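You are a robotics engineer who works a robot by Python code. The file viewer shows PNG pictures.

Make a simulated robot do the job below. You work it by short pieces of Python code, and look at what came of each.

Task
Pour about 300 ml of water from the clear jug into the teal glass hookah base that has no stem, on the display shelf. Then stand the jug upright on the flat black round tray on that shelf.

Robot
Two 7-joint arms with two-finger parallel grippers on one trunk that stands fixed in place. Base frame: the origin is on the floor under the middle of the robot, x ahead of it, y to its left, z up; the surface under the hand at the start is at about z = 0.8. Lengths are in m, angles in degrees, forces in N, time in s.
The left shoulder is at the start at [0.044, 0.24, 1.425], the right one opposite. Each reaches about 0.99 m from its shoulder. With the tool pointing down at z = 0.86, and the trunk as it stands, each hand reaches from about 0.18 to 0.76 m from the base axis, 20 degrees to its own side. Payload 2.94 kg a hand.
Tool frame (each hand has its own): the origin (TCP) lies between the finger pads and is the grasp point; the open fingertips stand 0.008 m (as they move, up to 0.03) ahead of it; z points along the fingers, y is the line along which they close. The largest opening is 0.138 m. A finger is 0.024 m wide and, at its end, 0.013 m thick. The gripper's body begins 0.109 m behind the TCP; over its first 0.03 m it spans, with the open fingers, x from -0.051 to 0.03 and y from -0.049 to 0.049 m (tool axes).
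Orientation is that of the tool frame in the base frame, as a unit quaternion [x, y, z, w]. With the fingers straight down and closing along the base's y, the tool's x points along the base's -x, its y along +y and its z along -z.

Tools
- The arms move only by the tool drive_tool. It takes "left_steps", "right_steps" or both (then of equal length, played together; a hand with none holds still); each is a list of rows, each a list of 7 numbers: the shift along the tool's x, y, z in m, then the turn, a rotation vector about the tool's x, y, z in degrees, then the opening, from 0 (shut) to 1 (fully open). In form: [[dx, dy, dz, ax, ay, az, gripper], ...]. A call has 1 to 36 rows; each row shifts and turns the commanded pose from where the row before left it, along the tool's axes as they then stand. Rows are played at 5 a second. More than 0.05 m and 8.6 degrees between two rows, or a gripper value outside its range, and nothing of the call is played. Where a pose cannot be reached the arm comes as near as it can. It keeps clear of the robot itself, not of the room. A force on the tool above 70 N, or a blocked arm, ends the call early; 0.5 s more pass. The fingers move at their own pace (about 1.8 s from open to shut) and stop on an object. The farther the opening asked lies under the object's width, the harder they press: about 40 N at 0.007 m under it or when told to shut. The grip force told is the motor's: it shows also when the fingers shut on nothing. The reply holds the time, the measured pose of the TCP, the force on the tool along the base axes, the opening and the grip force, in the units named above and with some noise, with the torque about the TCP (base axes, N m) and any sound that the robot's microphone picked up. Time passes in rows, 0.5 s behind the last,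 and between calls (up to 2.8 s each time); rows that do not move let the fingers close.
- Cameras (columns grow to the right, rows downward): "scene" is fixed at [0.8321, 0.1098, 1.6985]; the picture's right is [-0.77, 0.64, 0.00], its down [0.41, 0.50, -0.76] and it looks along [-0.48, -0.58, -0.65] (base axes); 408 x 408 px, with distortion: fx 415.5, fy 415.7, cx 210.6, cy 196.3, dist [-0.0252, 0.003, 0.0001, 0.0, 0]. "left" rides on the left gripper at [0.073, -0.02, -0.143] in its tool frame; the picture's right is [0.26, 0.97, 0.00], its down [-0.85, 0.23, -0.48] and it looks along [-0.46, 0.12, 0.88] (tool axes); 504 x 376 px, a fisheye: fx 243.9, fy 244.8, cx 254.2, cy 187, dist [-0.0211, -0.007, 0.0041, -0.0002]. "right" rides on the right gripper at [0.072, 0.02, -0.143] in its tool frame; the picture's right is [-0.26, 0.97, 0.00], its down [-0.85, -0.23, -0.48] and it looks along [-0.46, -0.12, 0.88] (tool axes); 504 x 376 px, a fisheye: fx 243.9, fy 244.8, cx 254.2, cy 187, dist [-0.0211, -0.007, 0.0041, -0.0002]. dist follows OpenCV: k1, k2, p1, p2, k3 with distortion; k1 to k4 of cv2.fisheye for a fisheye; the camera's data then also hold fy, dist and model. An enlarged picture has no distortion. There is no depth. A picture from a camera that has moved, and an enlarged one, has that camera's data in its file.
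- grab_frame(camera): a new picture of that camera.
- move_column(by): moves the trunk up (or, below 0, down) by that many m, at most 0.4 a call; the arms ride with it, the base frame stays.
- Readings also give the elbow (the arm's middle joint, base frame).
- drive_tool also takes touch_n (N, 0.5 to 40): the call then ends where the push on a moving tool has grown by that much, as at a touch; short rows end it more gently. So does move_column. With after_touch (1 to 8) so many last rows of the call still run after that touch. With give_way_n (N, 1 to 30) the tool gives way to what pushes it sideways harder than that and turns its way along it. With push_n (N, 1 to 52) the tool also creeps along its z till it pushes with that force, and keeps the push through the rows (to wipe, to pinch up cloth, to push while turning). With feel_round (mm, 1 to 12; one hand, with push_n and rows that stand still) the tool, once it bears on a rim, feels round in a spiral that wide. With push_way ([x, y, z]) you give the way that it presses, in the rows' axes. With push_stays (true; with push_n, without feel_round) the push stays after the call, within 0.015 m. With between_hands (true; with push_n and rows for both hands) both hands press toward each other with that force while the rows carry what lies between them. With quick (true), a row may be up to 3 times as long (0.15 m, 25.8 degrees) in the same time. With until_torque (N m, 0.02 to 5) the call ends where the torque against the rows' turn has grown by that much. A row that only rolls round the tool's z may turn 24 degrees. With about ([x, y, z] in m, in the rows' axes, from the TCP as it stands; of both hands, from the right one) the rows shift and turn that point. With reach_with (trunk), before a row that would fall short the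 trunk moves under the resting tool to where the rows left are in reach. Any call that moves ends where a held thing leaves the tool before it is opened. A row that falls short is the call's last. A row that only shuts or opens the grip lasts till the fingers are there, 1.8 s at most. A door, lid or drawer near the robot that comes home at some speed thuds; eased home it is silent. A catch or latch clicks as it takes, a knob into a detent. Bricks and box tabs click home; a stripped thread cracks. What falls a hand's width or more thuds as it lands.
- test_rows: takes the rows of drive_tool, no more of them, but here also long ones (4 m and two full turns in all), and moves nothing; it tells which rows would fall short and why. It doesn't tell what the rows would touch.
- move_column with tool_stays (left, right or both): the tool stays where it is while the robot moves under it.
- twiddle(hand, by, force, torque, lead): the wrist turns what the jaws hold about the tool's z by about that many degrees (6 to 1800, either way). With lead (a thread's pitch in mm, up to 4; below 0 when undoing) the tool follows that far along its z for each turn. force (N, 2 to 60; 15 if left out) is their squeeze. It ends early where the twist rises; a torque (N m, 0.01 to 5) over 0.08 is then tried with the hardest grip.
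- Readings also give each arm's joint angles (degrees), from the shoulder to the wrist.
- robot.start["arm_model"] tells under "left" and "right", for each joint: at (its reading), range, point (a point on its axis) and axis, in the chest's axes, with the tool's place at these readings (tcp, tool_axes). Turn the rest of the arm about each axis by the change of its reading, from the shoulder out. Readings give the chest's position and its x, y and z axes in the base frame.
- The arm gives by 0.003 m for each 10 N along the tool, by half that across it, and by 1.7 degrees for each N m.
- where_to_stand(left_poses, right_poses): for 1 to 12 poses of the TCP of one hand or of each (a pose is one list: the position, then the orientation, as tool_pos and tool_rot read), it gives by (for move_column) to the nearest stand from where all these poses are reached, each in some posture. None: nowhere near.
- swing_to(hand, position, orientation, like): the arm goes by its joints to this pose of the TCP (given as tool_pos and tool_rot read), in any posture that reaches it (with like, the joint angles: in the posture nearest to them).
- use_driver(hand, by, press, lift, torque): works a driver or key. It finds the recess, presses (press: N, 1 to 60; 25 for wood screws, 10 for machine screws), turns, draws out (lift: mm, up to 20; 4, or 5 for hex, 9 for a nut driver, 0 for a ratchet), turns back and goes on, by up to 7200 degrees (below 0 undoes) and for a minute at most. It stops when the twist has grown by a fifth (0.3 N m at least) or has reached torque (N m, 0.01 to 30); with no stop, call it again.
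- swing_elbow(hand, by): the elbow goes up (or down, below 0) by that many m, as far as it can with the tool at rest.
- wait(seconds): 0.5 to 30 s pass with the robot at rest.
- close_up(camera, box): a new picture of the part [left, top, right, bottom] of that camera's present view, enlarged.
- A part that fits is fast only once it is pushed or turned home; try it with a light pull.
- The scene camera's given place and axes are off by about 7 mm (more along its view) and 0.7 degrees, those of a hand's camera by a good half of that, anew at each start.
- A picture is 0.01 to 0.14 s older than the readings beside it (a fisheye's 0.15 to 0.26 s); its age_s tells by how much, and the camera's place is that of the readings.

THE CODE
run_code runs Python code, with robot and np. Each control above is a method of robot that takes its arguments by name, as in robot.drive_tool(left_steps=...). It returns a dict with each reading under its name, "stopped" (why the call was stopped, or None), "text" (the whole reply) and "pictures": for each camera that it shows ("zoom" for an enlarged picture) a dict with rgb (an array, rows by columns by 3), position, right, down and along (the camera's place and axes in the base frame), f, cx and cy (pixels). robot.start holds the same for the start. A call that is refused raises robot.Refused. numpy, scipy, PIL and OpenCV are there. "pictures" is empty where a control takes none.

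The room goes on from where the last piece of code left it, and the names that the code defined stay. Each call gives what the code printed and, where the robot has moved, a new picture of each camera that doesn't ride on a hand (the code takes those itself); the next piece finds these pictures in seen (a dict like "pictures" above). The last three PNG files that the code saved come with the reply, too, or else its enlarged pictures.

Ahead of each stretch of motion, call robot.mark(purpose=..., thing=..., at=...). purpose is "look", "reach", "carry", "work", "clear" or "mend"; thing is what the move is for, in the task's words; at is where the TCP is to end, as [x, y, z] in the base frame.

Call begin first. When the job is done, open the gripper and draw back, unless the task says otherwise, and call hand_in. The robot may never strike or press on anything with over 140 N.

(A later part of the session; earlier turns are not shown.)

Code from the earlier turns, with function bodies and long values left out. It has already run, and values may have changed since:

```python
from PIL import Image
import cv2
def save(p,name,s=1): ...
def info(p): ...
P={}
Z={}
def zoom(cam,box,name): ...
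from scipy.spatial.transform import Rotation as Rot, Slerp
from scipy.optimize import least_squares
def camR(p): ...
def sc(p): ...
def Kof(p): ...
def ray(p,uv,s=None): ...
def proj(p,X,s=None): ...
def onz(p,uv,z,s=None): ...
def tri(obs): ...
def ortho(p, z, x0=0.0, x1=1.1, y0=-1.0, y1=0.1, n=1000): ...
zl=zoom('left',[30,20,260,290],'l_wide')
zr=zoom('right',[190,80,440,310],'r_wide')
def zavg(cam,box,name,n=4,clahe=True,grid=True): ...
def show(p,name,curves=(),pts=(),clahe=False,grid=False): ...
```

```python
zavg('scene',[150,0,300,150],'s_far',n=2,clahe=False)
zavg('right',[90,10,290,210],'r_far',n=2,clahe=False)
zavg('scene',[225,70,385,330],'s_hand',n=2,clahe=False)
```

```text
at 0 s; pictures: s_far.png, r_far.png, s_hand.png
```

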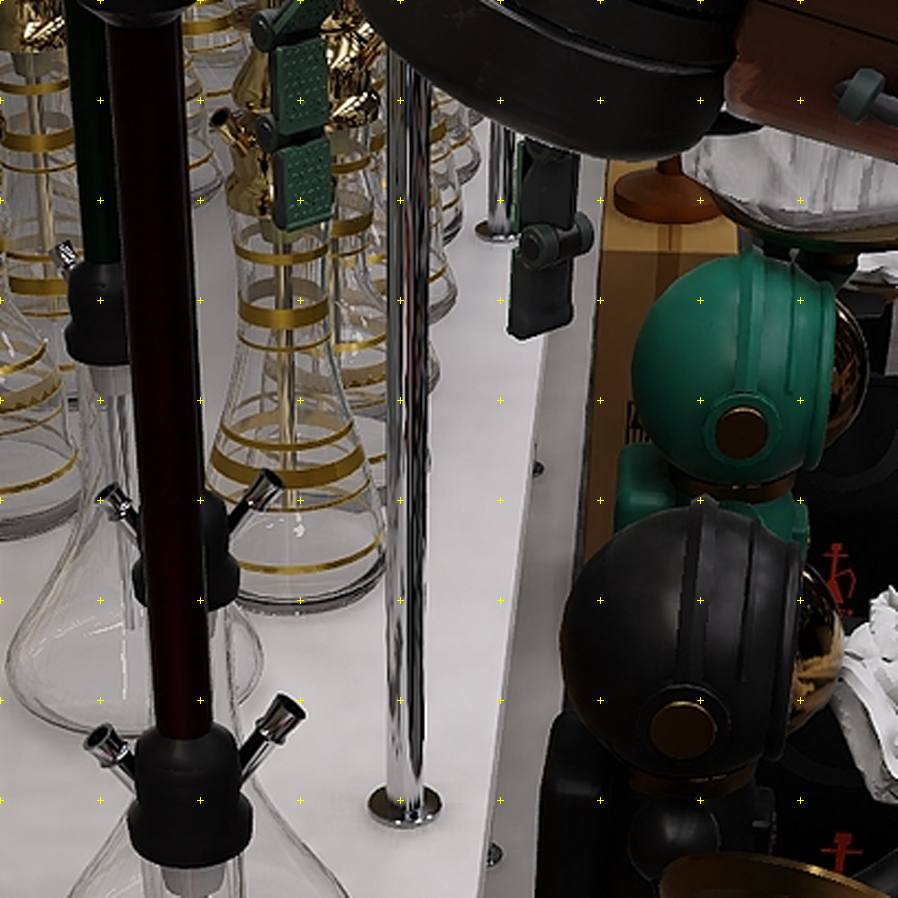

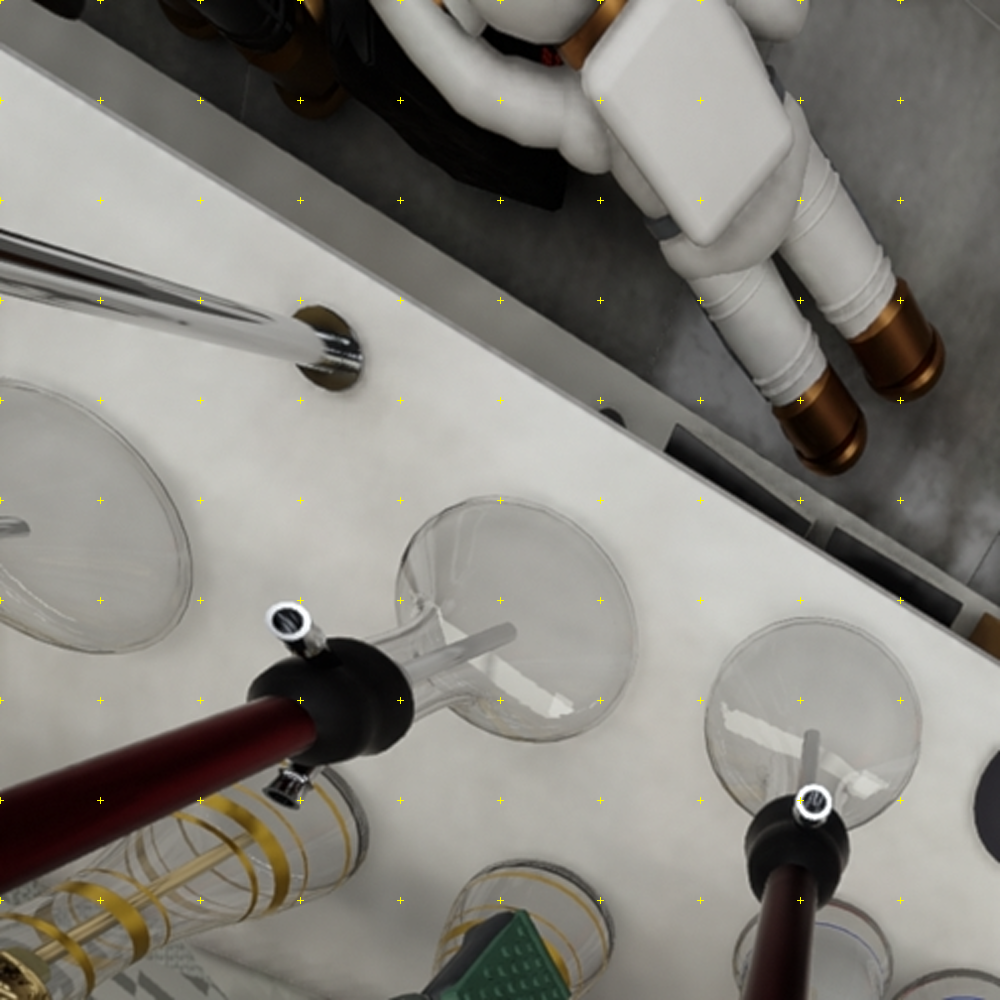

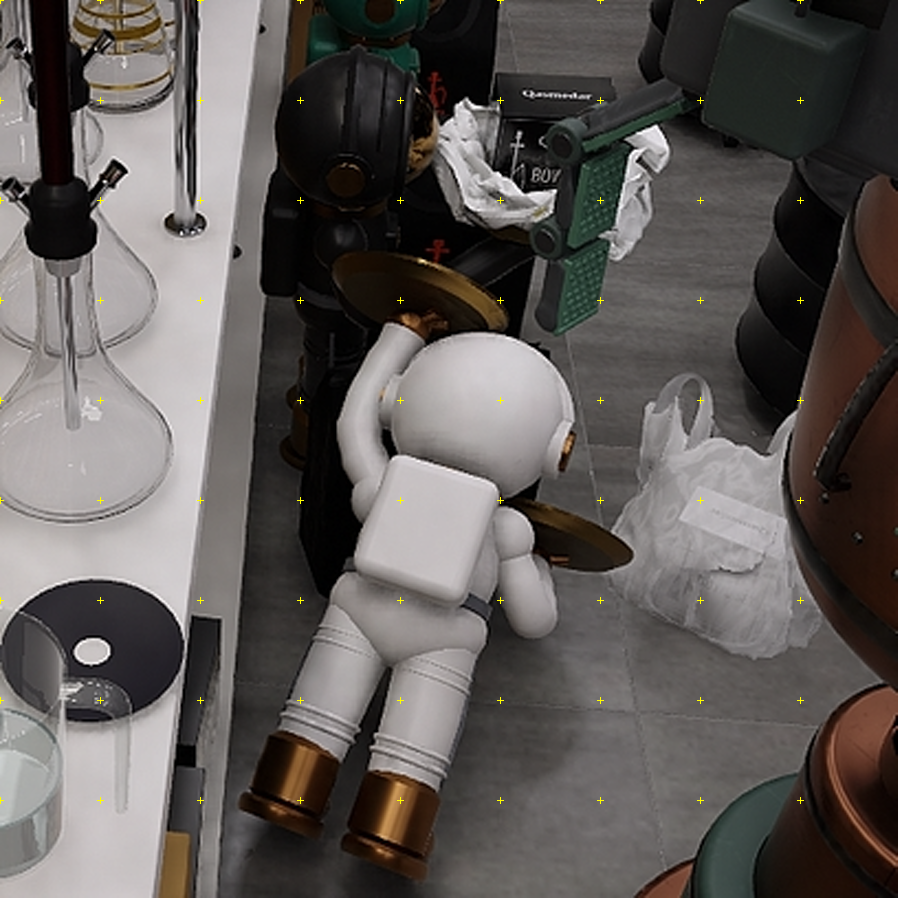

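```python
camof={'s':'scene','l':'left','r':'right'}
def corr(p,c):
    # c: 3 shift (camera axes), 3 rotvec (camera axes)
    q=dict(p); R=camR(p); q['position']=p['position']+R@c[:3]; R2=R@Rot.from_rotvec(c[3:]).as_matrix()
    q['right'],q['down'],q['along']=R2.T
    return q
def blob(p,seed,thr,dark):
    s=sc(p); im=cv2.resize(p['rgb'],None,fx=s,fy=s,interpolation=cv2.INTER_CUBIC).mean(2)
    m=((im<thr) if dark else (im>thr)).astype(np.uint8)
    n,l=cv2.connectedComponents(m); m=(l==l[seed[1],seed[0]]).astype(np.uint8)
    c=max(cv2.findContours(m,cv2.RETR_EXTERNAL,cv2.CHAIN_APPROX_NONE)[0],key=len)[:,0]
    return c[::max(1,len(c)//14)].astype(float)
circ={
'hole':([0.398,-0.53,0.802,0.016],{'s_jug':blob(Z['s_jug'],(536,276),120,0),'l_jug':blob(Z['l_jug'],(466,110),100,0),'r_tray':blob(Z['r_tray'],(473,508),115,0)}),
'tray':([0.398,-0.53,0.808,0.075],{'s_jug':[(318,280),(345,193),(420,128),(540,105),(660,135),(730,200),(751,280),(720,360),(650,415),(550,443)],'l_jug':[(245,30),(270,130),(340,235),(430,305),(520,329),(600,305),(650,245),(661,170),(640,60)],'r_tray':[(188,530),(220,400),(320,290),(450,234),(560,230),(680,280),(755,380),(771,470),(735,600),(640,705),(500,770),(380,767),(270,715),(205,620)]}),
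'water':([0.55,-0.44,0.867,0.05],{'sj':[(190,409),(250,384),(320,375),(400,388),(450,414),(500,468),(523,540),(508,620),(470,672),(400,722),(340,744),(280,752)],
 'lj':[(481,530),(495,475),(530,438),(590,420),(740,470),(790,530),(820,610),(815,680),(770,740),(700,759),(630,745),(560,700),(510,635)],
 'rj':[(168,410),(185,345),(240,272),(320,220),(420,198),(500,208),(570,275),(585,330),(565,410),(500,482),(420,528),(340,544),(260,532),(195,487)]}),
'rim':([0.55,-0.44,0.98,0.055],{'sj':[(140,93),(200,70),(270,61),(340,68),(400,86),(450,111),(500,157),(528,215),(533,260),(497,370),(445,421),(400,452),(350,475),(290,490),(210,495)],
 'lj':[(203,560),(215,490),(260,440),(340,414),(420,422),(500,456),(570,507),(620,575),(655,645),(667,705),(660,780),(620,835),(560,862),(480,866)],
 'rj':[(285,665),(297,600),(335,535),(365,498),(430,452),(500,417),(580,398),(660,398),(830,570),(815,640),(775,700),(730,740),(660,785)]}),
'jbot':([0.55,-0.44,0.80,0.05],{'sj':[(525,765),(480,830),(420,873),(360,895)],'lj':[(905,600),(890,530),(850,470),(895,660)],'rj':[(100,285),(120,215),(180,145),(260,100),(310,91)]}),
'mouth':([0.715,-0.338,1.07,0.038],{'s_teal':[(169,225),(185,165),(230,113),(290,80),(350,71),(410,85),(455,123),(472,175),(455,235),(410,285),(350,318),(290,329),(230,315),(185,275)],
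 'l_teal':[(358,608),(385,645),(396,690),(380,730),(330,751),(270,747),(232,732)]}),
'tbase':([0.715,-0.338,0.81,0.07],{'l_teal':[(600,209),(660,232),(720,285),(747,345)],'r_jug':[(421,610),(440,540),(490,478),(560,440),(610,431)]}),
}
pts={'pole2':([-0.14,-1.0,0.8],{'s_far':(405,805),'r_far':(326,348)}),
'port1':([0.24,-0.70,1.1],{'s_far':(290,705),'r_far':(814,802)}),
'port2':([0.1,-0.9,1.1],{'s_far':(271,478),'r_far':(288,621)}),
'stemend1':([0.27,-0.72,0.85],{'s_hand':(73,426),'r_far':(812,738)}),
}
def unpack(x):
    C={c:x[6*i:6*i+6] for i,c in enumerate('slr')}; k=18; F={}
    for n in circ: F[n]=x[k:k+4]; k+=4
    for n in pts: F[n]=x[k:k+3]; k+=3
    return C,F
def res(x,det=False):
    C,F=unpack(x); out=[]; D={}
    cache={}
    def cp(n):
        if n not in cache: cache[n]=corr(Z[n],C[n[0]])
        return cache[n]
    for c in 'slr':
        k=1 if c=='s' else 0.55
        out+=list(C[c][:3]/(np.array([0.005,0.005,0.008])*k))+list(C[c][3:]/(np.radians(0.5)*k))
    for n,(x0,ob) in circ.items():
        f=F[n]
        for im,uv in ob.items():
            X=onz(cp(im),uv,f[2]); e=np.hypot(X[:,0]-f[0],X[:,1]-f[1])-f[3]; out+=list(e/0.0007); D[n,im]=np.sqrt((e**2).mean())
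    for n,(x0,ob) in pts.items():
        for im,uv in ob.items():
            q=cp(im); e=np.cross(F[n]-q['position'],ray(q,uv)[0]); out+=list(e/0.001); D[n,im]=np.linalg.norm(e)
    for a,b in [('hole','tray'),('water','rim'),('jbot','rim'),('mouth','tbase')]: out+=list((F[a][:2]-F[b][:2])/0.0002)
    return D if det else np.array(out)
def solve():
    global C,F
    x0=np.r_[np.zeros(18),np.concatenate([v[0] for v in circ.values()]),np.concatenate([v[0] for v in pts.values()])]
    s=least_squares(res,x0,x_scale=0.01); C,F=unpack(s.x)
    sd=unpack(np.sqrt(np.diag(np.linalg.inv(s.jac.T@s.jac))))[1]
    for c in C: print(c,C[c][:3],np.degrees(C[c][3:]))
    for n in F: print(n,F[n],sd[n])
    print({k:round(v*1000,1) for k,v in res(s.x,True).items()})
solve()
def cz(n): return corr(Z[n],C[n[0]])
print('spout',tri([(cz('lj'),(262,783)),(cz('rj'),(335,830))]))
print('handle tip',tri([(cz('sj'),(704,685)),(cz('lj'),(920,425))]))
```

```text
s [-0.0018 -0.0035  0.0053] [-0.3318 -0.43   -0.0945]
l [-0.      0.0002  0.0043] [0.3449 0.2582 0.1151]
r [ 0.0008 -0.0003 -0.0032] [-0.0222  0.4024  0.1537]
hole [ 0.3975 -0.5233  0.8035  0.0144] [0.0025 0.0024 0.0055 0.0001]
tray [ 0.3974 -0.5233  0.8084  0.0748] [0.0025 0.0024 0.0054 0.0005]
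water [ 0.5488 -0.4373  0.8706  0.0513] [0.0028 0.0022 0.005  0.0003]
rim [ 0.5489 -0.4373  0.9726  0.0587] [0.0028 0.0022 0.0044 0.0004]
jbot [ 0.5488 -0.4373  0.8114  0.0517] [0.0028 0.0022 0.0056 0.0009]
mouth [ 0.7112 -0.3317  1.0871  0.0376] [0.0033 0.0023 0.0038 0.0003]
tbase [ 0.7113 -0.3317  0.803   0.0677] [0.0034 0.0023 0.0058 0.001 ]
pole2 [-0.0663 -0.9626  0.8066] [0.0048 0.0062 0.0076]
port1 [ 0.2321 -0.6889  1.1167] [0.0026 0.003  0.004 ]
port2 [ 0.0966 -0.8801  1.1166] [0.0032 0.0048 0.0047]
stemend1 [ 0.2727 -0.7136  0.8503] [0.0027 0.0033 0.0056]
{('hole', 's_jug'): np.float64(0.4), ('hole', 'l_jug'): np.float64(0.3), ('hole', 'r_tray'): np.float64(0.2), ('tray', 's_jug'): np.float64(1.1), ('tray', 'l_jug'): np.float64(0.5), ('tray', 'r_tray'): np.float64(0.4), ('water', 'sj'): np.float64(0.3), ('water', 'lj'): np.float64(0.4), ('water', 'rj'): np.float64(0.6), ('rim', 'sj'): np.float64(0.4), ('rim', 'lj'): np.float64(0.5), ('rim', 'rj'): np.float64(0.3), ('jbot', 'sj'): np.float64(0.3), ('jbot', 'lj'): np.float64(0.4), ('jbot', 'rj'): np.float64(0.4), ('mouth', 's_teal'): np.float64(0.3), ('mouth', 'l_teal'): np.float64(0.4), ('tbase', 'l_teal'): np.float64(0.8), ('tbase', 'r_jug'): np.float64(0.8), ('pole2', 's_far'): np.float64(0.7), ('pole2', 'r_far'): np.float64(0.7), ('port1', 's_far'): np.float64(0.1), ('port1', 'r_far'): np.float64(0.1), ('port2', 's_far'): np.float64(0.3), ('port2', 'r_far'): np.float64(0.3), ('stemend1', 's_hand'): np.float64(1.2), ('stemend1', 'r_far'): np.float64(1.2)}
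spout (array([ 0.5986, -0.4882,  0.9711]), [0.0002, 0.0002])
handle tip (array([ 0.4835, -0.3729,  0.8342]), [0.0008, 0.0008])
at 0 s; pictures: none, as the robot has not moved
```

```python
J0=np.array([0.5488,-0.4373,0.803]); az0=np.radians(-45.0)
def onplane(p,uv,o,n):
    d=ray(p,uv); t=((o-p['position'])@n)/(d@n); return p['position']+d*t[:,None]
u0=np.array([np.cos(az0),np.sin(az0),0]); v0=np.array([-u0[1],u0[0],0])
def jl(X): X=np.atleast_2d(X)-J0; return np.c_[X@u0,X@v0,X[:,2]]
print('handle side view',jl(onplane(cz('sj'),[(540,325),(620,330),(690,355),(733,400),(733,500),(728,680),(684,500),(684,680),(704,698)],J0,v0)))
print('handle width',jl(onplane(cz('lj'),[(800,400),(830,478),(890,392),(925,463)],J0-0.093*u0,u0)))
print('spout L',jl(onz(cz('lj'),[(400,851),(330,824),(280,797),(255,775),(235,725),(220,665),(207,610)],0.9726)))
print('spout R',jl(onz(cz('rj'),[(560,820),(460,835),(390,842),(345,836),(322,815),(305,760),(292,710)],0.9726)))
print('pole',onz(cz('l_teal'),[(887,390)],0.807))
print('edge',onz(cz('l_teal'),[(745,10),(998,335)],0.803),onz(cz('l_jug'),[(665,95),(995,545)],0.803), jl(onz(cz('l_jug'),[(665,95),(995,545)],0.803)))
cs=corr(P['scene'],C['s']); cl=corr(P['left'],C['l']); cr=corr(P['right'],C['r'])
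print('backpack corners',tri([(cz('s_hand'),(398,458)),(cz('r_far'),(586,78))]),tri([(cz('s_hand'),(358,563)),(cz('r_far'),(705,243))]))
for z in (0.6,0.7,0.8): print(z,'head',onz(cz('s_hand'),[(480,410),(392,410)],z),'gold plate',onz(cz('s_hand'),[(420,290),(580,540)],z))
for z in (1.35,1.4,1.45,1.5): print(z,'gold tray',onz(cs,[(75,450),(40,398),(30,535)],z))
for z in (0.6,0.7,0.8): print(z,'red head',onz(cl,[(615,390),(553,370)],z))
AM=robot.start['arm_model']
def fk(q,hand='right',st=None):
    st=st or robot.start
    m=AM[hand]; R=np.eye(3); t=np.zeros(3); ps=[]; ax=[]
    for i in range(7):
        a=np.array(m['axis'][i]); a/=np.linalg.norm(a); p=np.array(m['point'][i])
        ps.append(R@p+t); ax.append(R@a)
        Ri=Rot.from_rotvec(a*np.radians(q[i]-m['at'][i])).as_matrix()
        t=t+R@(p-Ri@p); R=R@Ri
    Cc=np.array(st['chest axes']).T; c=np.array(st['chest position'])
    tcp=Cc@(R@np.array(m['tcp'])+t)+c; Rt=Cc@R@np.array(m['tool_axes']).T
    return tcp,Rt,np.array(ps)@Cc.T+c,np.array(ax)@Cc.T
print(fk(robot.start['right_joint angles'])[:3])
```

```text
handle side view [[-0.06    0.      0.1581]
 [-0.0772  0.      0.1586]
 [-0.092   0.      0.1521]
 [-0.101   0.      0.1379]
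 [-0.1004  0.      0.1025]
 [-0.098   0.      0.034 ]
 [-0.0895  0.      0.101 ]
 [-0.0878  0.      0.0325]
 [-0.0923 -0.      0.026 ]]
handle width [[-0.093  -0.0128  0.0947]
 [-0.093   0.0095  0.1102]
 [-0.093  -0.0115  0.0395]
 [-0.093   0.011   0.0506]]
spout L [[ 0.0527  0.0315  0.1696]
 [ 0.0634  0.0166  0.1696]
 [ 0.0691  0.0046  0.1696]
 [ 0.07   -0.0029  0.1696]
 [ 0.0633 -0.0147  0.1696]
 [ 0.0535 -0.0272  0.1696]
 [ 0.0445 -0.0383  0.1696]]
spout R [[ 0.0423  0.0411  0.1696]
 [ 0.0571  0.024   0.1696]
 [ 0.0667  0.0113  0.1696]
 [ 0.0705  0.0009  0.1696]
 [ 0.0683 -0.0079  0.1696]
 [ 0.0578 -0.0221  0.1696]
 [ 0.0482 -0.0343  0.1696]]
pole [[ 0.6993 -0.1942  0.807 ]]
edge [[ 0.535  -0.2825  0.803 ]
 [ 0.6578 -0.1464  0.803 ]] [[ 0.3723 -0.4495  0.803 ]
 [ 0.5036 -0.3133  0.803 ]] [[-0.1162 -0.1334  0.    ]
 [-0.1196  0.0557  0.    ]]
backpack corners (array([-0.2847, -0.7858,  0.4436]), [0.0015, 0.0015]) (array([-0.1579, -0.7247,  0.3781]), [0.0014, 0.0014])
0.6 head [[-0.2851 -0.672   0.6   ]
 [-0.2038 -0.7386  0.6   ]] gold plate [[-0.4116 -0.8881  0.6   ]
 [-0.2027 -0.4575  0.6   ]]
0.7 head [[-0.1836 -0.6013  0.7   ]
 [-0.1096 -0.6618  0.7   ]] gold plate [[-0.2986 -0.7977  0.7   ]
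 [-0.1087 -0.4064  0.7   ]]
0.8 head [[-0.082  -0.5306  0.8   ]
 [-0.0155 -0.5851  0.8   ]] gold plate [[-0.1855 -0.7073  0.8   ]
 [-0.0147 -0.3552  0.8   ]]
1.35 gold tray [[ 0.7605 -0.3351  1.35  ]
 [ 0.7593 -0.395   1.35  ]
 [ 0.8036 -0.2859  1.35  ]]
1.4 gold tray [[ 0.7704 -0.2719  1.4   ]
 [ 0.7694 -0.3233  1.4   ]
 [ 0.8073 -0.2298  1.4   ]]
1.45 gold tray [[ 0.7803 -0.2088  1.45  ]
 [ 0.7795 -0.2515  1.45  ]
 [ 0.811  -0.1738  1.45  ]]
1.5 gold tray [[ 0.7903 -0.1457  1.5   ]
 [ 0.7896 -0.1798  1.5   ]
 [ 0.8147 -0.1178  1.5   ]]
0.6 red head [[0.7507 0.133  0.6   ]
 [0.7418 0.0091 0.6   ]]
0.7 red head [[ 0.7074  0.1088  0.7   ]
 [ 0.6995 -0.0016  0.7   ]]
0.8 red head [[ 0.664   0.0845  0.8   ]
 [ 0.6571 -0.0123  0.8   ]]
(array([ 0.1835, -0.6605,  1.3196]), array([[-1.0001, -0.0006, -0.    ],
       [-0.0006,  1.    , -0.0001],
       [ 0.    , -0.0001, -1.0001]]), array([[ 0.0219, -0.175 ,  1.3975],
       [ 0.0433, -0.2409,  1.4232],
       [ 0.1468, -0.2682,  1.4574],
       [ 0.3779, -0.3609,  1.545 ],
       [ 0.3153, -0.4556,  1.5635],
       [ 0.1835, -0.6605,  1.5767],
       [ 0.1835, -0.6605,  1.5217]]))
at 0 s; pictures: none, as the robot has not moved
```

```python
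def Rtool(az,pitch):
    a=np.radians(az);p=np.radians(pitch)
    u=np.array([np.cos(a),np.sin(a),0]); up=np.array([0,0,1.])
    z=u*np.cos(p)-up*np.sin(p); x=up*np.cos(p)+u*np.sin(p)
    return np.array([x,np.cross(z,x),z]).T
def ik(q,p,R,st=None):
    q=np.array(q,float)
    for it in range(30):
        t,Rt,ps,ax=fk(q,st=st)
        e=np.r_[p-t,0.3*Rot.from_matrix(R@Rt.T).as_rotvec()]
        if np.linalg.norm(e)<1e-4: break
        J=np.r_[np.cross(ax,t-ps).T,0.3*ax.T]
        q+=np.degrees(J.T@np.linalg.solve(J@J.T+1e-5*np.eye(6),e))
    return q
def rows_of(p0,R0,poses,g):
    rows=[]; g=np.broadcast_to(g,len(poses))
    for (p,R),gi in zip(poses,g):
        rows.append([*map(float,R0.T@(p-p0)),*map(float,Rot.from_matrix(R0.T@R).as_rotvec(degrees=True)),float(gi)]); p0,R0=p,R
    a=np.array(rows); print(len(rows),'rows, max step %.4f m %.2f deg'%(np.linalg.norm(a[:,:3],axis=1).max(),np.linalg.norm(a[:,3:6],axis=1).max()))
    return rows
def sim(q,poses,every=3,st=None):
    for i,(p,R) in enumerate(poses):
        q=ik(q,p,R,st)
        if i%every==0 or i==len(poses)-1:
            ps=fk(q,st=st)[2]; print(i,p.round(3),q.round(0),'elbow',ps[3].round(2),'wrist',ps[5].round(2))
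    return q
def ss(t): t=np.clip(t,0,1); return t*t*(3-2*t)
def bez(Pts,t):
    Pts=[np.array(p,float) for p in Pts]
    while len(Pts)>1: Pts=[a*(1-t)+b*t for a,b in zip(Pts,Pts[1:])]
    return Pts[0]
def pose(r): return np.array(r['right_tool_pos']),Rot.from_quat(r['right_tool_rot']).as_matrix()
p0,R0=pose(robot.start)
PITCH=5.
Rg=Rtool(-45,PITCH)
pg=J0+[0,0,0.068]-0.006*Rg[:,2]
ppre=pg-0.10*Rg[:,2]
sl=Slerp([0,1],Rot.from_matrix([R0,Rg]))
print(np.degrees(Rot.from_matrix(R0.T@Rg).magnitude()))
N=33
reach=[]
for i in range(1,N+1):
    t=i/N
    reach.append((bez([p0,p0+[0.0,0.22,0],[0.40,-0.36,1.12],ppre-0.05*Rg[:,2]+[0,0,0.03],ppre],ss(t)),sl(ss((t-0.08)/0.87)).as_matrix()))
rows=rows_of(p0,R0,reach,1.0)
qpre=sim(robot.start['right_joint angles'],reach,2)
print(robot.test_rows(right_steps=rows)['text'])
```

```text
147.22360709374215
33 rows, max step 0.0363 m 7.68 deg
0 [ 0.185 -0.659  1.32 ] [104.  36.  88. 121.  67.  93.  42.] elbow [ 0.38 -0.36  1.54] wrist [ 0.18 -0.66  1.58]
2 [ 0.185 -0.642  1.319] [104.  33.  87. 124.  66.  93.  41.] elbow [ 0.38 -0.34  1.54] wrist [ 0.19 -0.64  1.58]
4 [ 0.189 -0.61   1.315] [104.  28.  86. 130.  66.  92.  38.] elbow [ 0.39 -0.31  1.54] wrist [ 0.19 -0.6   1.57]
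6 [ 0.2   -0.57   1.305] [104.  18.  85. 139.  68.  89.  34.] elbow [ 0.41 -0.25  1.52] wrist [ 0.21 -0.54  1.56]
8 [ 0.219 -0.527  1.285] [102.   3.  86. 149.  73.  85.  32.] elbow [ 0.41 -0.16  1.48] wrist [ 0.23 -0.47  1.53]
10 [ 0.247 -0.484  1.253] [ 97. -16.  88. 156.  81.  82.  35.] elbow [ 0.37 -0.06  1.41] wrist [ 0.27 -0.39  1.49]
12 [ 0.281 -0.444  1.21 ] [ 89. -37.  91. 159.  92.  77.  43.] elbow [0.29 0.03 1.33] wrist [ 0.3  -0.32  1.43]
14 [ 0.319 -0.411  1.158] [ 79. -55.  93. 155. 100.  65.  54.] elbow [0.19 0.08 1.28] wrist [ 0.32 -0.25  1.35]
16 [ 0.356 -0.386  1.102] [ 71. -65.  96. 147. 101.  48.  63.] elbow [0.12 0.1  1.27] wrist [ 0.34 -0.19  1.27]
18 [ 0.389 -0.367  1.046] [ 65. -67.  99. 136.  95.  30.  71.] elbow [0.1  0.1  1.27] wrist [ 0.34 -0.15  1.18]
20 [ 0.416 -0.356  0.995] [ 60. -65.  99. 125.  71.  17.  89.] elbow [0.11 0.09 1.26] wrist [ 0.34 -0.13  1.09]
22 [ 0.436 -0.351  0.952] [ 42. -61.  82. 111.  29.  17. 125.] elbow [0.11 0.07 1.22] wrist [ 0.32 -0.13  1.02]
24 [ 0.451 -0.351  0.921] [ 25. -56.  65. 100.   8.  21. 142.] elbow [0.1  0.05 1.18] wrist [ 0.31 -0.14  0.97]
26 [ 0.461 -0.353  0.9  ] [ 15. -50.  56.  93.  -2.  24. 149.] elbow [0.09 0.03 1.15] wrist [ 0.3  -0.16  0.93]
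28 [ 0.468 -0.358  0.887] [ 10. -46.  51.  88.  -7.  26. 152.] elbow [0.08 0.01 1.13] wrist [ 0.29 -0.17  0.91]
30 [ 0.473 -0.361  0.882] [  9. -44.  49.  87.  -8.  26. 153.] elbow [ 0.07 -0.    1.12] wrist [ 0.29 -0.18  0.9 ]
32 [ 0.474 -0.363  0.88 ] [  9. -44.  49.  86.  -8.  26. 153.] elbow [ 0.08 -0.    1.12] wrist [ 0.29 -0.18  0.9 ]
right hand would fall short: row 13, 14, 15, 16, 17, 18, 19, 20, 21, 22, 23, 24, 25, 26, 27, 28, 29, 30, 32 (row 13: joint 3, 4 at its end (1 is at the shoulder); short by 0.016 m and 3.0 degrees; another posture of the arm reaches the last pose; with reach_with the robot looks for a place from which the rows are in reach)
at 0 s; pictures: scene
```

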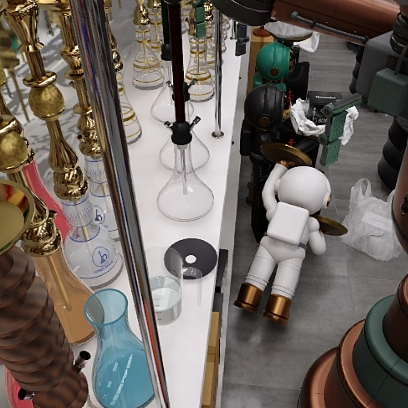

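```python
RNG=np.array(AM['right']['range'])
def postures(p,R,n=250,seed=0):
    rs=np.random.RandomState(seed); out=[]
    for i in range(n):
        q=RNG[:,0]+rs.rand(7)*(RNG[:,1]-RNG[:,0])
        q=ik(q,p,R); q=(q+180)%360-180
        t,Rt,ps,ax=fk(q)
        if np.linalg.norm(t-p)<1e-3 and (q>RNG[:,0]).all() and (q<RNG[:,1]).all() and all(np.abs(q-o[0]).max()>12 for o in out): out.append((q,ps[3]))
    out.sort(key=lambda o:(o[0][5]>0,o[0][2]))
    for q,e in out: print('  ',q.round(0),e.round(2))
M=np.array([0.7112,-0.3317,1.087])
lipT=Rg.T@(J0+0.070*u0+[0,0,0.169]-pg); print('lip in tool',lipT)
print('grasp'); postures(pg,Rg)
for az in (-20,0):
  for tilt in (55,80):
    R=Rtool(az,PITCH+tilt); p=M+[-0.01,0,0.02]-R@lipT
    print('pour',az,tilt,p); postures(p,R,150)
print('place'); postures(pg+[0.3974-0.5488,-0.5233+0.4373,0],Rg)
```

```text
lip in tool [0.1067 0.     0.0669]
grasp
   [  53.   36. -132.   79.    7. -103.  -13.] [ 0.32 -0.41  1.21]
   [  35.   40. -100.   73.  -21.  -99.  -33.] [ 0.23 -0.45  1.15]
   [ 24.  39. -80.  70. -36. -92. -43.] [ 0.18 -0.45  1.12]
   [  8.  28. -46.  66. -63. -76. -55.] [ 0.1  -0.4   1.06]
   [  -1.    4.   -3.   65. -104.  -49.  -58.] [ 0.04 -0.27  1.02]
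   [  66.   21. -141.   71. -154.   97.  166.] [ 0.37 -0.3   1.24]
   [ 19.  38. -57.  86. 135.  90. 113.] [ 0.16 -0.45  1.11]
   [ 11.  33. -43.  87. 125.  82. 106.] [ 0.11 -0.43  1.08]
   [ -2.  10. -11.  88. 101.  55.  94.] [ 0.03 -0.31  1.03]
   [  64.  -21.  145.   65.  -87.   57. -172.] [ 0.3  -0.08  1.19]
pour -20 55 [ 0.5829 -0.2886  1.1116]
   [ 107.   66. -131.  127.   48.  -53.  -61.] [ 0.3  -0.48  1.56]
   [  82.   72. -100.  127.   49.  -69.  -74.] [ 0.28 -0.53  1.46]
   [ 69.  71. -83. 127.  48. -76. -80.] [ 0.27 -0.54  1.41]
   [ 56.  67. -67. 126.  46. -84. -86.] [ 0.26 -0.54  1.35]
   [ 44.  60. -51. 125.  41. -93. -94.] [ 0.25 -0.53  1.28]
   [  28.   30.  -22.  121.   18. -112. -124.] [ 0.23 -0.41  1.12]
   [  26.   15.  -12.  118.    3. -115. -141.] [ 0.22 -0.32  1.08]
   [ 119.   54. -140.  107. -106.   38.  101.] [ 0.33 -0.4   1.61]
   [ 110.   62. -126.  107. -109.   48.   96.] [ 0.32 -0.45  1.57]
   [  57.   66.  -55.  109. -126.   83.   74.] [ 0.27 -0.54  1.36]
   [  42.   56.  -31.  110. -136.   95.   63.] [ 0.26 -0.52  1.27]
   [  29.   32.   -4.  113. -158.  111.   38.] [ 0.23 -0.43  1.14]
pour -20 80 [ 0.5958 -0.2933  1.1644]
   [ 127.   51. -144.  104.  127.  -41. -118.] [ 0.31 -0.37  1.65]
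   [  87.   69.  -87.  108.   93.  -76. -104.] [ 0.3  -0.51  1.49]
   [  73.   67.  -67.  107.   87.  -87. -104.] [ 0.3  -0.52  1.43]
   [  61.   60.  -49.  107.   79.  -99. -105.] [ 0.3  -0.51  1.36]
   [  52.   51.  -34.  106.   70. -111. -109.] [ 0.31 -0.49  1.29]
   [  71.  -20.   57.   86.  -56. -115.  165.] [ 0.34 -0.08  1.27]
   [  80.  -23.   73.   85.  -66. -106.  161.] [ 0.35 -0.05  1.31]
   [ 119.  -12.  138.   84. -105.  -69.  158.] [ 0.35 -0.04  1.51]
   [  96.   67. -102.   85.  -75.   70.   53.] [ 0.31 -0.49  1.52]
   [ 67.  62. -56.  84. -98.  93.  54.] [ 0.31 -0.51  1.39]
   [  52.   49.  -24.   85. -120.  112.   48.] [ 0.31 -0.47  1.29]
   [107. -22. 117. 107.  93.  83. -46.] [ 0.34 -0.01  1.43]
pour 0 55 [ 0.5753 -0.3317  1.1116]
   [  98.   81. -125.  127.   44.  -42.  -90.] [ 0.24 -0.55  1.52]
   [  87.   83. -110.  128.   46.  -48.  -96.] [ 0.23 -0.56  1.49]
   [  75.   83.  -96.  128.   48.  -53. -100.] [ 0.22 -0.57  1.46]
   [  44.   77.  -56.  128.   49.  -68. -113.] [ 0.2  -0.59  1.36]
   [  29.   64.  -34.  126.   46.  -82. -124.] [ 0.18 -0.56  1.26]
   [  23.   49.  -20.  125.   39.  -95. -136.] [ 0.18 -0.51  1.18]
   [  22.   25.   -5.  122.   22. -109. -157.] [ 0.19 -0.39  1.09]
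   [  32.   -8.   20.  117.  -11. -113.  164.] [ 0.24 -0.18  1.09]
   [-66. 144.  37. 120.  47. -31. -84.] [ 0.23 -0.5   1.56]
   [ 115.   71. -138.  108. -106.   29.   68.] [ 0.27 -0.49  1.59]
   [ 103.   77. -121.  108. -108.   38.   62.] [ 0.25 -0.53  1.54]
   [  42.   74.  -41.  109. -118.   70.   44.] [ 0.2  -0.58  1.35]
   [  31.   64.  -23.  109. -124.   80.   37.] [ 0.19 -0.56  1.28]
   [  22.   37.    5.  111. -144.  101.   15.] [ 0.19 -0.47  1.14]
   [  23.   19.   19.  114. -161.  110.   -4.] [ 0.2  -0.37  1.09]
pour 0 80 [ 0.5891 -0.3317  1.1644]
   [  96.   74.  -99.  108.   98.  -68. -130.] [ 0.28 -0.52  1.52]
   [  80.   74.  -79.  108.   92.  -78. -129.] [ 0.27 -0.54  1.47]
   [  60.   67.  -50.  107.   83.  -94. -129.] [ 0.28 -0.54  1.38]
   [  49.   57.  -32.  107.   74. -107. -132.] [ 0.28 -0.51  1.3 ]
   [  73.  -17.   63.   87.  -57. -114.  139.] [ 0.36 -0.09  1.28]
   [ 92. -19.  94.  85. -76. -97. 132.] [ 0.36 -0.05  1.37]
   [112. -11. 128.  85. -97. -76. 131.] [ 0.36 -0.06  1.48]
   [ 121.   -3.  146.   85. -112.  -63.  135.] [ 0.36 -0.08  1.55]
   [ 83.  72. -85.  85. -82.  76.  29.] [ 0.28 -0.53  1.47]
   [  57.   63.  -41.   85. -103.   98.   28.] [ 0.29 -0.53  1.36]
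   [  50.   55.  -25.   85. -114.  108.   25.] [ 0.29 -0.51  1.3 ]
   [102. -19. 111. 108.  96.  88. -71.] [ 0.36 -0.04  1.42]
place
   [  50.   44. -146.   94.    5. -114.    5.] [ 0.28 -0.46  1.22]
   [  35.   53. -121.   90.  -17. -110.  -13.] [ 0.2  -0.52  1.2 ]
   [  26.   55. -107.   88.  -27. -107.  -21.] [ 0.16 -0.53  1.18]
   [  16.   55.  -92.   86.  -37. -102.  -29.] [ 0.11 -0.53  1.17]
   [  8.  53. -78.  85. -45. -96. -35.] [ 0.07 -0.53  1.15]
   [ -1.  49. -64.  83. -54. -89. -40.] [ 0.03 -0.51  1.13]
   [-18.  30. -25.  81. -82. -64. -51.] [-0.07 -0.42  1.08]
   [ -22.   12.   -2.   81. -105.  -44.  -49.] [-0.1  -0.32  1.05]
   [ -21.   -3.   18.   83. -133.  -28.  -37.] [-0.09 -0.24  1.04]
   [  34.   54. -101.   98.  155.  111.  144.] [ 0.21 -0.52  1.2 ]
   [ 12.  55. -71. 101. 136. 100. 127.] [ 0.1  -0.54  1.17]
   [  3.  53. -58. 102. 130.  94. 122.] [ 0.05 -0.53  1.15]
   [ -7.  47. -44. 103. 122.  85. 115.] [ 0.   -0.51  1.13]
   [-22.  24. -14. 103. 105.  57. 103.] [-0.1  -0.39  1.07]
   [-20. -12.  20. 103.  76.  17. 103.] [-0.07 -0.18  1.04]
   [  54.  -20.  146.   81.  -99.   66. -146.] [ 0.27 -0.11  1.15]
at 0 s; pictures: none, as the robot has not moved
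```

```python
# obstacles: (name,x,y,profile z->r)
OBS=[('redstem',0.273,-0.714,[0.8,0.86,0.98,1.04,1.05,1.13,1.14,1.7],[0.093,0.09,0.03,0.03,0.06,0.06,0.02,0.025]),
('redstem2',0.135,-0.905,[0.8,0.86,0.98,1.04,1.05,1.13,1.14,1.7],[0.093,0.09,0.03,0.03,0.06,0.06,0.02,0.025]),
('pole',0.699,-0.194,[0.8,2.2],[0.014,0.014]),
('orange',0.74,-0.54,[0.8,0.9,1.05,1.08,1.15,1.16,1.34,1.35,1.6],[0.075,0.07,0.04,0.075,0.075,0.04,0.04,0.11,0.11]),
('hand1',0.62,-0.665,[0.8,0.9,1.05,1.08,1.15,1.16,1.34,1.35,1.6],[0.08,0.07,0.04,0.075,0.075,0.04,0.04,0.11,0.11]),
('hand2',0.505,-0.785,[0.8,0.9,1.05,1.08,1.15,1.16,1.34,1.35,1.6],[0.08,0.07,0.04,0.075,0.075,0.04,0.04,0.11,0.11]),
('wood',0.835,-0.235,[0.8,0.9,1.05,1.08,1.15,1.16,1.6],[0.075,0.07,0.04,0.075,0.075,0.045,0.045]),
('red',0.865,-0.41,[0.8,0.9,1.05,1.08,1.15,1.16,1.30,1.31,1.6],[0.075,0.07,0.04,0.075,0.075,0.04,0.04,0.11,0.11]),
('teal',0.7112,-0.3317,[0.8,0.87,0.93,1.0,1.05,1.087],[0.072,0.072,0.058,0.034,0.033,0.038])]
OP=[]
for n,x,y,zs,rs in OBS:
    zz=np.arange(zs[0],zs[-1]+1e-6,0.004); zz[-1]=zs[-1]; OP.append((n,x,y,zz,np.interp(zz,zs,rs)))
def clear(X,r):
    out={}
    for n,x,y,zz,rr in OP:
        d=np.hypot(X[:,0]-x,X[:,1]-y)
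        D=np.hypot(np.maximum(d[:,None]-rr,0),X[:,2:]-zz).min(1)-r; out[n]=D.min()
    L=jl(X); out['shelf']=(np.hypot(np.maximum(-0.12-L[:,0],0),np.maximum(L[:,2],0))-r).min()
    return out
def armspheres(q,st=None):
    t,R,ps,ax=fk(q,st=st); S=[]
    w0=ps[4]+ax[4]*((ps[5]-ps[4])@ax[4])
    for a,b,r in [(ps[2],ps[3],0.06),(ps[3],ps[4],0.055),(ps[4],w0,0.05),(w0,ps[5],0.055),(ps[5],t-0.15*R[:,2],0.055)]:
        S+=[np.r_[a+(b-a)*s,r] for s in np.linspace(0,1,5)]
    for l,r in [((0.072,0.02,-0.15),0.035),((0,0.078,0),0.015),((0,-0.078,0),0.015),((0,0.08,-0.06),0.02),((0,-0.08,-0.06),0.02)]: S.append(np.r_[t+R@np.array(l),r])
    S=np.array(S); return S[:,:3],S[:,3]
def worst(d,k=2): return [(n,round(float(v),3)) for n,v in sorted(d.items(),key=lambda a:a[1])[:k]]
def jpath(qs):
    for q in qs:
        t,R,ps,ax=fk(q); print(q.round(0),'tcp',t.round(2),'z',R[:,2].round(2),'x',R[:,0].round(2),'elb',ps[3].round(2),'wr',ps[5].round(2),worst(clear(*armspheres(q)),1))
q0=np.array(robot.start['right_joint angles'])
qB=ik([8,28,-46,66,-63,-76,-55],ppre+[0,0,0.03],Rg)
jpath([q0+(qB-q0)*s for s in np.linspace(0,1,11)])
print()
qB2=ik([-1,4,-3,65,-104,-49,-58],ppre+[0,0,0.03],Rg)
jpath([q0+(qB2-q0)*s for s in np.linspace(0,1,11)])
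print()
qA=ik([-2,10,-11,88,101,55,94],ppre+[0,0,0.03],Rg)
jpath([q0+(qA-q0)*s for s in np.linspace(0,1,11)])
```

```text
[104.  36.  88. 121.  67.  93.  42.] tcp [ 0.18 -0.66  1.32] z [-0. -0. -1.] x [-1. -0.  0.] elb [ 0.38 -0.36  1.55] wr [ 0.18 -0.66  1.58] [('redstem', 0.025)]
[ 93.  35.  74. 117.  54.  75.  31.] tcp [ 0.05 -0.7   1.43] z [-0.61 -0.22 -0.76] x [-0.77 -0.06  0.63] elb [ 0.39 -0.37  1.49] wr [ 0.21 -0.65  1.62] [('redstem', 0.016)]
[ 83.  34.  60. 113.  40.  57.  20.] tcp [ 0.01 -0.69  1.61] z [-0.94 -0.29 -0.16] x [-0.15 -0.04  0.99] elb [ 0.39 -0.38  1.43] wr [ 0.25 -0.62  1.65] [('redstem', 0.02)]
[ 73.  33.  47. 109.  27.  39.  10.] tcp [ 0.1  -0.63  1.79] z [-0.83 -0.21  0.52] x [ 0.54 -0.08  0.84] elb [ 0.39 -0.39  1.37] wr [ 0.32 -0.58  1.66] [('redstem', 0.043)]
[ 62.  32.  33. 106.  13.  22.  -1.] tcp [ 0.31 -0.54  1.88] z [-0.33 -0.07  0.94] x [ 0.91 -0.27  0.3 ] elb [ 0.37 -0.4   1.3 ] wr [ 0.39 -0.53  1.63] [('hand1', 0.104)]
[ 52.  31.  20. 102.  -0.   4. -11.] tcp [ 0.54 -0.46  1.81] z [0.3  0.03 0.95] x [ 0.78 -0.58 -0.22] elb [ 0.34 -0.4   1.24] wr [ 0.46 -0.47  1.57] [('hand1', 0.051)]
[ 42.  30.   6.  98. -13. -14. -22.] tcp [ 0.72 -0.41  1.63] z [0.78 0.01 0.63] x [ 0.31 -0.87 -0.37] elb [ 0.3  -0.4   1.19] wr [ 0.52 -0.41  1.47] [('orange', -0.015)]
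[ 32.  29.  -8.  94. -27. -32. -33.] tcp [ 0.78 -0.39  1.38] z [ 0.97 -0.15  0.2 ] x [-0.14 -0.99 -0.08] elb [ 0.25 -0.41  1.14] wr [ 0.54 -0.35  1.33] [('red', -0.015)]
[ 21.  28. -21.  91. -40. -50. -43.] tcp [ 0.74 -0.39  1.16] z [ 0.92 -0.38 -0.1 ] x [-0.3  -0.85  0.44] elb [ 0.19 -0.41  1.1 ] wr [ 0.51 -0.29  1.19] [('teal', 0.023)]
[ 11.  27. -35.  87. -54. -68. -54.] tcp [ 0.63 -0.39  1.  ] z [ 0.79 -0.59 -0.18] x [-0.18 -0.5   0.85] elb [ 0.12 -0.4   1.07] wr [ 0.43 -0.24  1.05] [('teal', -0.01)]
[  1.  26. -48.  83. -67. -86. -64.] tcp [ 0.47 -0.36  0.91] z [ 0.7  -0.7  -0.09] x [ 0.06 -0.06  1.  ] elb [ 0.04 -0.39  1.05] wr [ 0.29 -0.18  0.93] [('shelf', 0.092)]

[104.  36.  88. 121.  67.  93.  42.] tcp [ 0.18 -0.66  1.32] z [-0. -0. -1.] x [-1. -0.  0.] elb [ 0.38 -0.36  1.55] wr [ 0.18 -0.66  1.58] [('redstem', 0.025)]
[ 92.  32.  78. 117.  50.  79.  31.] tcp [ 0.07 -0.68  1.39] z [-0.62 -0.11 -0.78] x [-0.76 -0.16  0.63] elb [ 0.4  -0.36  1.47] wr [ 0.23 -0.65  1.59] [('redstem', -0.001)]
[ 80.  28.  69. 113.  33.  64.  20.] tcp [ 0.03 -0.68  1.53] z [-0.96 -0.17 -0.21] x [-0.15 -0.29  0.95] elb [ 0.4  -0.35  1.39] wr [ 0.28 -0.63  1.58] [('redstem', 0.0)]
[ 69.  24.  59. 109.  15.  50.   9.] tcp [ 0.11 -0.65  1.67] z [-0.88 -0.18  0.44] x [ 0.48 -0.43  0.77] elb [ 0.39 -0.35  1.32] wr [ 0.34 -0.61  1.56] [('redstem', 0.013)]
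[ 57.  20.  49. 105.  -2.  36.  -2.] tcp [ 0.28 -0.62  1.73] z [-0.43 -0.17  0.89] x [ 0.75 -0.61  0.24] elb [ 0.36 -0.34  1.24] wr [ 0.39 -0.57  1.51] [('redstem', 0.001)]
[ 45.  17.  40. 101. -19.  21. -12.] tcp [ 0.48 -0.58  1.68] z [ 0.16 -0.18  0.97] x [ 0.54 -0.81 -0.24] elb [ 0.32 -0.34  1.17] wr [ 0.44 -0.53  1.43] [('hand1', -0.017)]
[ 33.  13.  30.  97. -37.   7. -23.] tcp [ 0.63 -0.54  1.53] z [ 0.64 -0.24  0.74] x [ 0.06 -0.94 -0.35] elb [ 0.26 -0.32  1.11] wr [ 0.47 -0.48  1.34] [('hand1', -0.03)]
[ 22.   9.  21.  93. -54.  -8. -34.] tcp [ 0.69 -0.51  1.33] z [ 0.86 -0.35  0.36] x [-0.36 -0.93 -0.04] elb [ 0.19 -0.31  1.06] wr [ 0.47 -0.42  1.23] [('orange', -0.014)]
[ 10.   5.  11.  90. -71. -22. -45.] tcp [ 0.67 -0.48  1.13] z [ 0.87 -0.49  0.05] x [-0.46 -0.76  0.46] elb [ 0.12 -0.28  1.03] wr [ 0.45 -0.35  1.12] [('orange', 0.006)]
[ -2.   1.   2.  86. -89. -36. -56.] tcp [ 0.58 -0.43  0.99] z [ 0.78 -0.62 -0.1 ] x [-0.26 -0.45  0.86] elb [ 0.04 -0.26  1.02] wr [ 0.38 -0.27  1.02] [('teal', 0.048)]
[ -14.   -3.   -8.   82. -106.  -51.  -67.] tcp [ 0.47 -0.36  0.91] z [ 0.7  -0.7  -0.09] x [ 0.06 -0.06  1.  ] elb [-0.04 -0.22  1.03] wr [ 0.29 -0.18  0.93] [('shelf', 0.092)]

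[104.  36.  88. 121.  67.  93.  42.] tcp [ 0.18 -0.66  1.32] z [-0. -0. -1.] x [-1. -0.  0.] elb [ 0.38 -0.36  1.55] wr [ 0.18 -0.66  1.58] [('redstem', 0.025)]
[ 92.  33.  77. 119.  70.  90.  46.] tcp [ 0.15 -0.71  1.37] z [-0.27 -0.25 -0.93] x [-0.96  0.12  0.25] elb [ 0.4  -0.36  1.47] wr [ 0.22 -0.64  1.61] [('redstem', 0.011)]
[ 80.  30.  67. 117.  73.  86.  51.] tcp [ 0.15 -0.73  1.44] z [-0.5  -0.47 -0.73] x [-0.87  0.24  0.43] elb [ 0.4  -0.36  1.4 ] wr [ 0.28 -0.61  1.63] [('redstem', -0.008)]
[ 69.  27.  56. 116.  76.  83.  55.] tcp [ 0.19 -0.74  1.5 ] z [-0.62 -0.65 -0.44] x [-0.75  0.34  0.56] elb [ 0.39 -0.36  1.32] wr [ 0.35 -0.57  1.61] [('redstem', -0.008)]
[ 57.  24.  46. 114.  79.  80.  60.] tcp [ 0.27 -0.73  1.53] z [-0.62 -0.78 -0.12] x [-0.65  0.41  0.64] elb [ 0.36 -0.36  1.25] wr [ 0.42 -0.53  1.56] [('redstem', 0.009)]
[ 45.  21.  35. 113.  82.  76.  64.] tcp [ 0.36 -0.71  1.51] z [-0.48 -0.86  0.16] x [-0.56  0.44  0.71] elb [ 0.32 -0.36  1.18] wr [ 0.48 -0.49  1.47] [('hand2', -0.015)]
[ 34.  18.  25. 111.  85.  73.  69.] tcp [ 0.45 -0.67  1.45] z [-0.24 -0.91  0.34] x [-0.48  0.42  0.77] elb [ 0.26 -0.35  1.12] wr [ 0.51 -0.44  1.36] [('hand1', -0.019)]
[ 22.  15.  14. 109.  88.  70.  73.] tcp [ 0.52 -0.62  1.34] z [ 0.04 -0.91  0.41] x [-0.39  0.36  0.85] elb [ 0.2  -0.34  1.07] wr [ 0.51 -0.38  1.24] [('hand1', -0.014)]
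[ 10.  12.   4. 108.  91.  66.  78.] tcp [ 0.56 -0.55  1.2 ] z [ 0.33 -0.88  0.34] x [-0.27  0.25  0.93] elb [ 0.12 -0.32  1.04] wr [ 0.47 -0.32  1.12] [('orange', 0.062)]
[ -2.   8.  -7. 106.  94.  63.  82.] tcp [ 0.54 -0.46  1.05] z [ 0.56 -0.81  0.16] x [-0.12  0.11  0.99] elb [ 0.04 -0.3   1.03] wr [ 0.4  -0.25  1.01] [('teal', 0.089)]
[-13.   5. -18. 105.  97.  60.  87.] tcp [ 0.47 -0.36  0.91] z [ 0.7  -0.7  -0.09] x [ 0.06 -0.06  1.  ] elb [-0.04 -0.27  1.03] wr [ 0.29 -0.18  0.93] [('shelf', 0.092)]
at 0 s; pictures: none, as the robot has not moved
```

```python
import time
mR=AM['right']; AXS=np.array(mR['axis']); AXS/=np.linalg.norm(AXS,axis=1)[:,None]; PTS=np.array(mR['point']); AT=np.array(mR['at'])
def fkv(Q,st=None):
    st=st or robot.start
    n=len(Q); R=np.tile(np.array(st['chest axes']).T,(n,1,1)); t=np.tile(np.array(st['chest position']),(n,1)); ps=[];ax=[]
    for i in range(7):
        ps.append(R@PTS[i]+t); ax.append(R@AXS[i])
        Ri=Rot.from_rotvec(np.radians(Q[:,i]-AT[i])[:,None]*AXS[i]).as_matrix()
        t=t+np.einsum('nij,nj->ni',R,PTS[i]-Ri@PTS[i]); R=R@Ri
    return R@np.array(mR['tcp'])+t,R@np.array(mR['tool_axes']).T,np.stack(ps,1),np.stack(ax,1)
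def sphv(t,R,ps,ax):
    w0=ps[:,4]+ax[:,4]*((ps[:,5]-ps[:,4])*ax[:,4]).sum(1)[:,None]; X=[];r=[]
    for a,b,rr in [(ps[:,2],ps[:,3],0.06),(ps[:,3],ps[:,4],0.055),(ps[:,4],w0,0.05),(w0,ps[:,5],0.055),(ps[:,5],t-0.15*R[:,:,2],0.055)]:
        for s in (0.5,1): X.append(a+(b-a)*s); r.append(rr)
    for l,rr in [((0.072,0.02,-0.15),0.035),((0,0.078,0),0.015),((0,-0.078,0),0.015),((0,0.08,-0.06),0.02),((0,-0.08,-0.06),0.02)]: X.append(t+R@np.array(l)); r.append(rr)
    return np.stack(X,1),np.array(r)
def segd(X,a,b):
    a=np.array(a);b=np.array(b); s=np.clip(((X-a)@(b-a))/((b-a)@(b-a)),0,1); return np.linalg.norm(X-a-s[...,None]*(b-a),axis=-1)
def clv(X,r):
    L=(X-J0)@u0
    ds=[np.hypot(np.maximum(-0.12-L,0),np.maximum(X[...,2]-0.803,0))+0.03,
        segd(X,[0.273,-0.714,0.8],[0.273,-0.714,1.7])-0.02,segd(X,[0.273,-0.714,0.8],[0.273,-0.714,1.1])-0.07,
        segd(X,[0.135,-0.905,0.8],[0.135,-0.905,1.7])-0.06,
        segd(X,[0.699,-0.194,0.8],[0.699,-0.194,2])-0.014, 0.08-L,
        segd(X,[0.549,-0.437,0.8],[0.549,-0.437,0.95])-0.02,
        segd(X,[0,0,0],[0,0,1.4])-0.15, segd(X,[0.427,-0.068,1.42],[0.427,-0.068,1.65])-0.08]
    return np.stack(ds,-1)-r[:,None]
def optpath(qa,pend,Rend,qb,N=16,wq=0.25,wr=0.3):
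    def f(x):
        Q=np.vstack([qa,x.reshape(-1,7)]); t,R,ps,ax=fkv(Q); X,r=sphv(t,R,ps,ax)
        w=Rot.from_matrix(R[1:]@R[:-1].transpose(0,2,1)).as_rotvec(); v=np.diff(t,axis=0); dq=np.radians(np.diff(Q,axis=0))
        marg=np.minimum(0.03+0.02*np.arange(N+1),0.07)[:,None,None]
        return np.r_[wq*dq.ravel(),v.ravel(),wr*w.ravel(),2*np.diff(v,axis=0).ravel(),2*wr*np.diff(w,axis=0).ravel(),
          3*np.maximum(marg-clv(X,r),0).max(2).ravel(),0.02*np.maximum(RNG[:,0]+15-Q,0).ravel(),0.02*np.maximum(Q-RNG[:,1]+15,0).ravel(),
          30*(t[-1]-pend),10*Rot.from_matrix(R[-1]@Rend.T).as_rotvec()]
    x0=np.array([qa+(qb-qa)*s for s in np.linspace(0,1,N+1)[1:]]).ravel()
    s=least_squares(f,x0,max_nfev=60); print('cost',s.cost)
    return np.vstack([qa,s.x.reshape(-1,7)])
t0=time.time()
QB=optpath(q0,ppre,Rg,qB2); jpath(QB); print(time.time()-t0)
```

```text
cost 0.21725658385233054
[104.  36.  88. 121.  67.  93.  42.] tcp [ 0.18 -0.66  1.32] z [-0. -0. -1.] x [-1. -0.  0.] elb [ 0.38 -0.36  1.55] wr [ 0.18 -0.66  1.58] [('redstem', 0.025)]
[ 98.  33.  78. 123.  50.  98.  37.] tcp [ 0.12 -0.59  1.35] z [-0.25  0.14 -0.96] x [-0.97  0.03  0.26] elb [ 0.39 -0.35  1.51] wr [ 0.19 -0.63  1.6 ] [('redstem', 0.045)]
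[ 90.  30.  71. 125.  33. 100.  31.] tcp [ 0.07 -0.52  1.38] z [-0.47  0.29 -0.84] x [-0.87  0.03  0.49] elb [ 0.4  -0.35  1.46] wr [ 0.19 -0.6   1.6 ] [('redstem', 0.064)]
[ 80.  29.  65. 127.  19. 101.  23.] tcp [ 0.04 -0.46  1.41] z [-0.62  0.45 -0.64] x [-0.72  0.    0.69] elb [ 0.4  -0.36  1.39] wr [ 0.19 -0.58  1.58] [('redstem', 0.078)]
[ 66.  29.  61. 128.   7. 101.  14.] tcp [ 0.03 -0.41  1.45] z [-0.66  0.62 -0.41] x [-0.55 -0.03  0.83] elb [ 0.38 -0.38  1.31] wr [ 0.2  -0.57  1.55] [('redstem', 0.087)]
[ 50.  29.  57. 129.  -4. 101.   2.] tcp [ 0.05 -0.36  1.47] z [-0.6   0.78 -0.19] x [-0.39 -0.08  0.92] elb [ 0.32 -0.41  1.22] wr [ 0.2  -0.56  1.52] [('redstem', 0.093)]
[ 32.  29.  54. 129. -15. 101. -10.] tcp [ 0.09 -0.32  1.47] z [-0.44  0.9  -0.  ] x [-0.25 -0.12  0.96] elb [ 0.24 -0.43  1.15] wr [ 0.2  -0.55  1.47] [('redstem', 0.097)]
[ 17.  28.  51. 129. -26.  98. -23.] tcp [ 0.15 -0.3   1.46] z [-0.2   0.97  0.12] x [-0.13 -0.15  0.98] elb [ 0.15 -0.44  1.1 ] wr [ 0.2  -0.55  1.43] [('redstem', 0.099)]
[  2.  27.  46. 128. -37.  91. -34.] tcp [ 0.21 -0.29  1.43] z [0.07 0.98 0.18] x [-0.05 -0.18  0.98] elb [ 0.06 -0.44  1.08] wr [ 0.2  -0.54  1.38] [('redstem', 0.102)]
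[-10.  26.  40. 129. -48.  79. -44.] tcp [ 0.28 -0.28  1.38] z [0.34 0.92 0.19] x [ 0.01 -0.21  0.98] elb [-0.02 -0.43  1.07] wr [ 0.19 -0.52  1.33] [('redstem', 0.115)]
[-19.  25.  32. 129. -57.  64. -52.] tcp [ 0.34 -0.29  1.32] z [0.59 0.79 0.16] x [ 0.04 -0.23  0.97] elb [-0.08 -0.42  1.08] wr [ 0.19 -0.49  1.28] [('redstem', 0.129)]
[-26.  23.  22. 128. -66.  46. -58.] tcp [ 0.39 -0.3   1.25] z [0.8  0.6  0.11] x [ 0.05 -0.24  0.97] elb [-0.12 -0.4   1.08] wr [ 0.19 -0.45  1.23] [('redstem', 0.143)]
[-29.  21.  11. 125. -76.  26. -62.] tcp [ 0.43 -0.32  1.18] z [0.93 0.35 0.04] x [ 0.05 -0.24  0.97] elb [-0.14 -0.38  1.08] wr [ 0.19 -0.41  1.17] [('redstem', 0.186)]
[-28.  19.   0. 119. -84.   4. -65.] tcp [ 0.46 -0.33  1.1 ] z [ 1.    0.08 -0.02] x [ 0.04 -0.21  0.98] elb [-0.14 -0.36  1.08] wr [ 0.2  -0.35  1.11] [('teal', 0.203)]
[-25.  16.  -9. 109. -91. -18. -66.] tcp [ 0.48 -0.34  1.03] z [ 0.98 -0.2  -0.07] x [ 0.03 -0.17  0.98] elb [-0.12 -0.34  1.06] wr [ 0.22 -0.29  1.04] [('teal', 0.18)]
[-19.  12. -16.  95. -95. -41. -66.] tcp [ 0.48 -0.35  0.95] z [ 0.88 -0.47 -0.09] x [ 0.04 -0.12  0.99] elb [-0.08 -0.31  1.04] wr [ 0.25 -0.23  0.97] [('shelf', 0.127)]
[-10.   7. -21.  75. -94. -63. -63.] tcp [ 0.47 -0.36  0.88] z [ 0.71 -0.7  -0.09] x [ 0.06 -0.06  1.  ] elb [-0.02 -0.28  1.03] wr [ 0.29 -0.18  0.9 ] [('shelf', 0.062)]
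2.1689112186431885
at 0 s; pictures: none, as the robot has not moved
```

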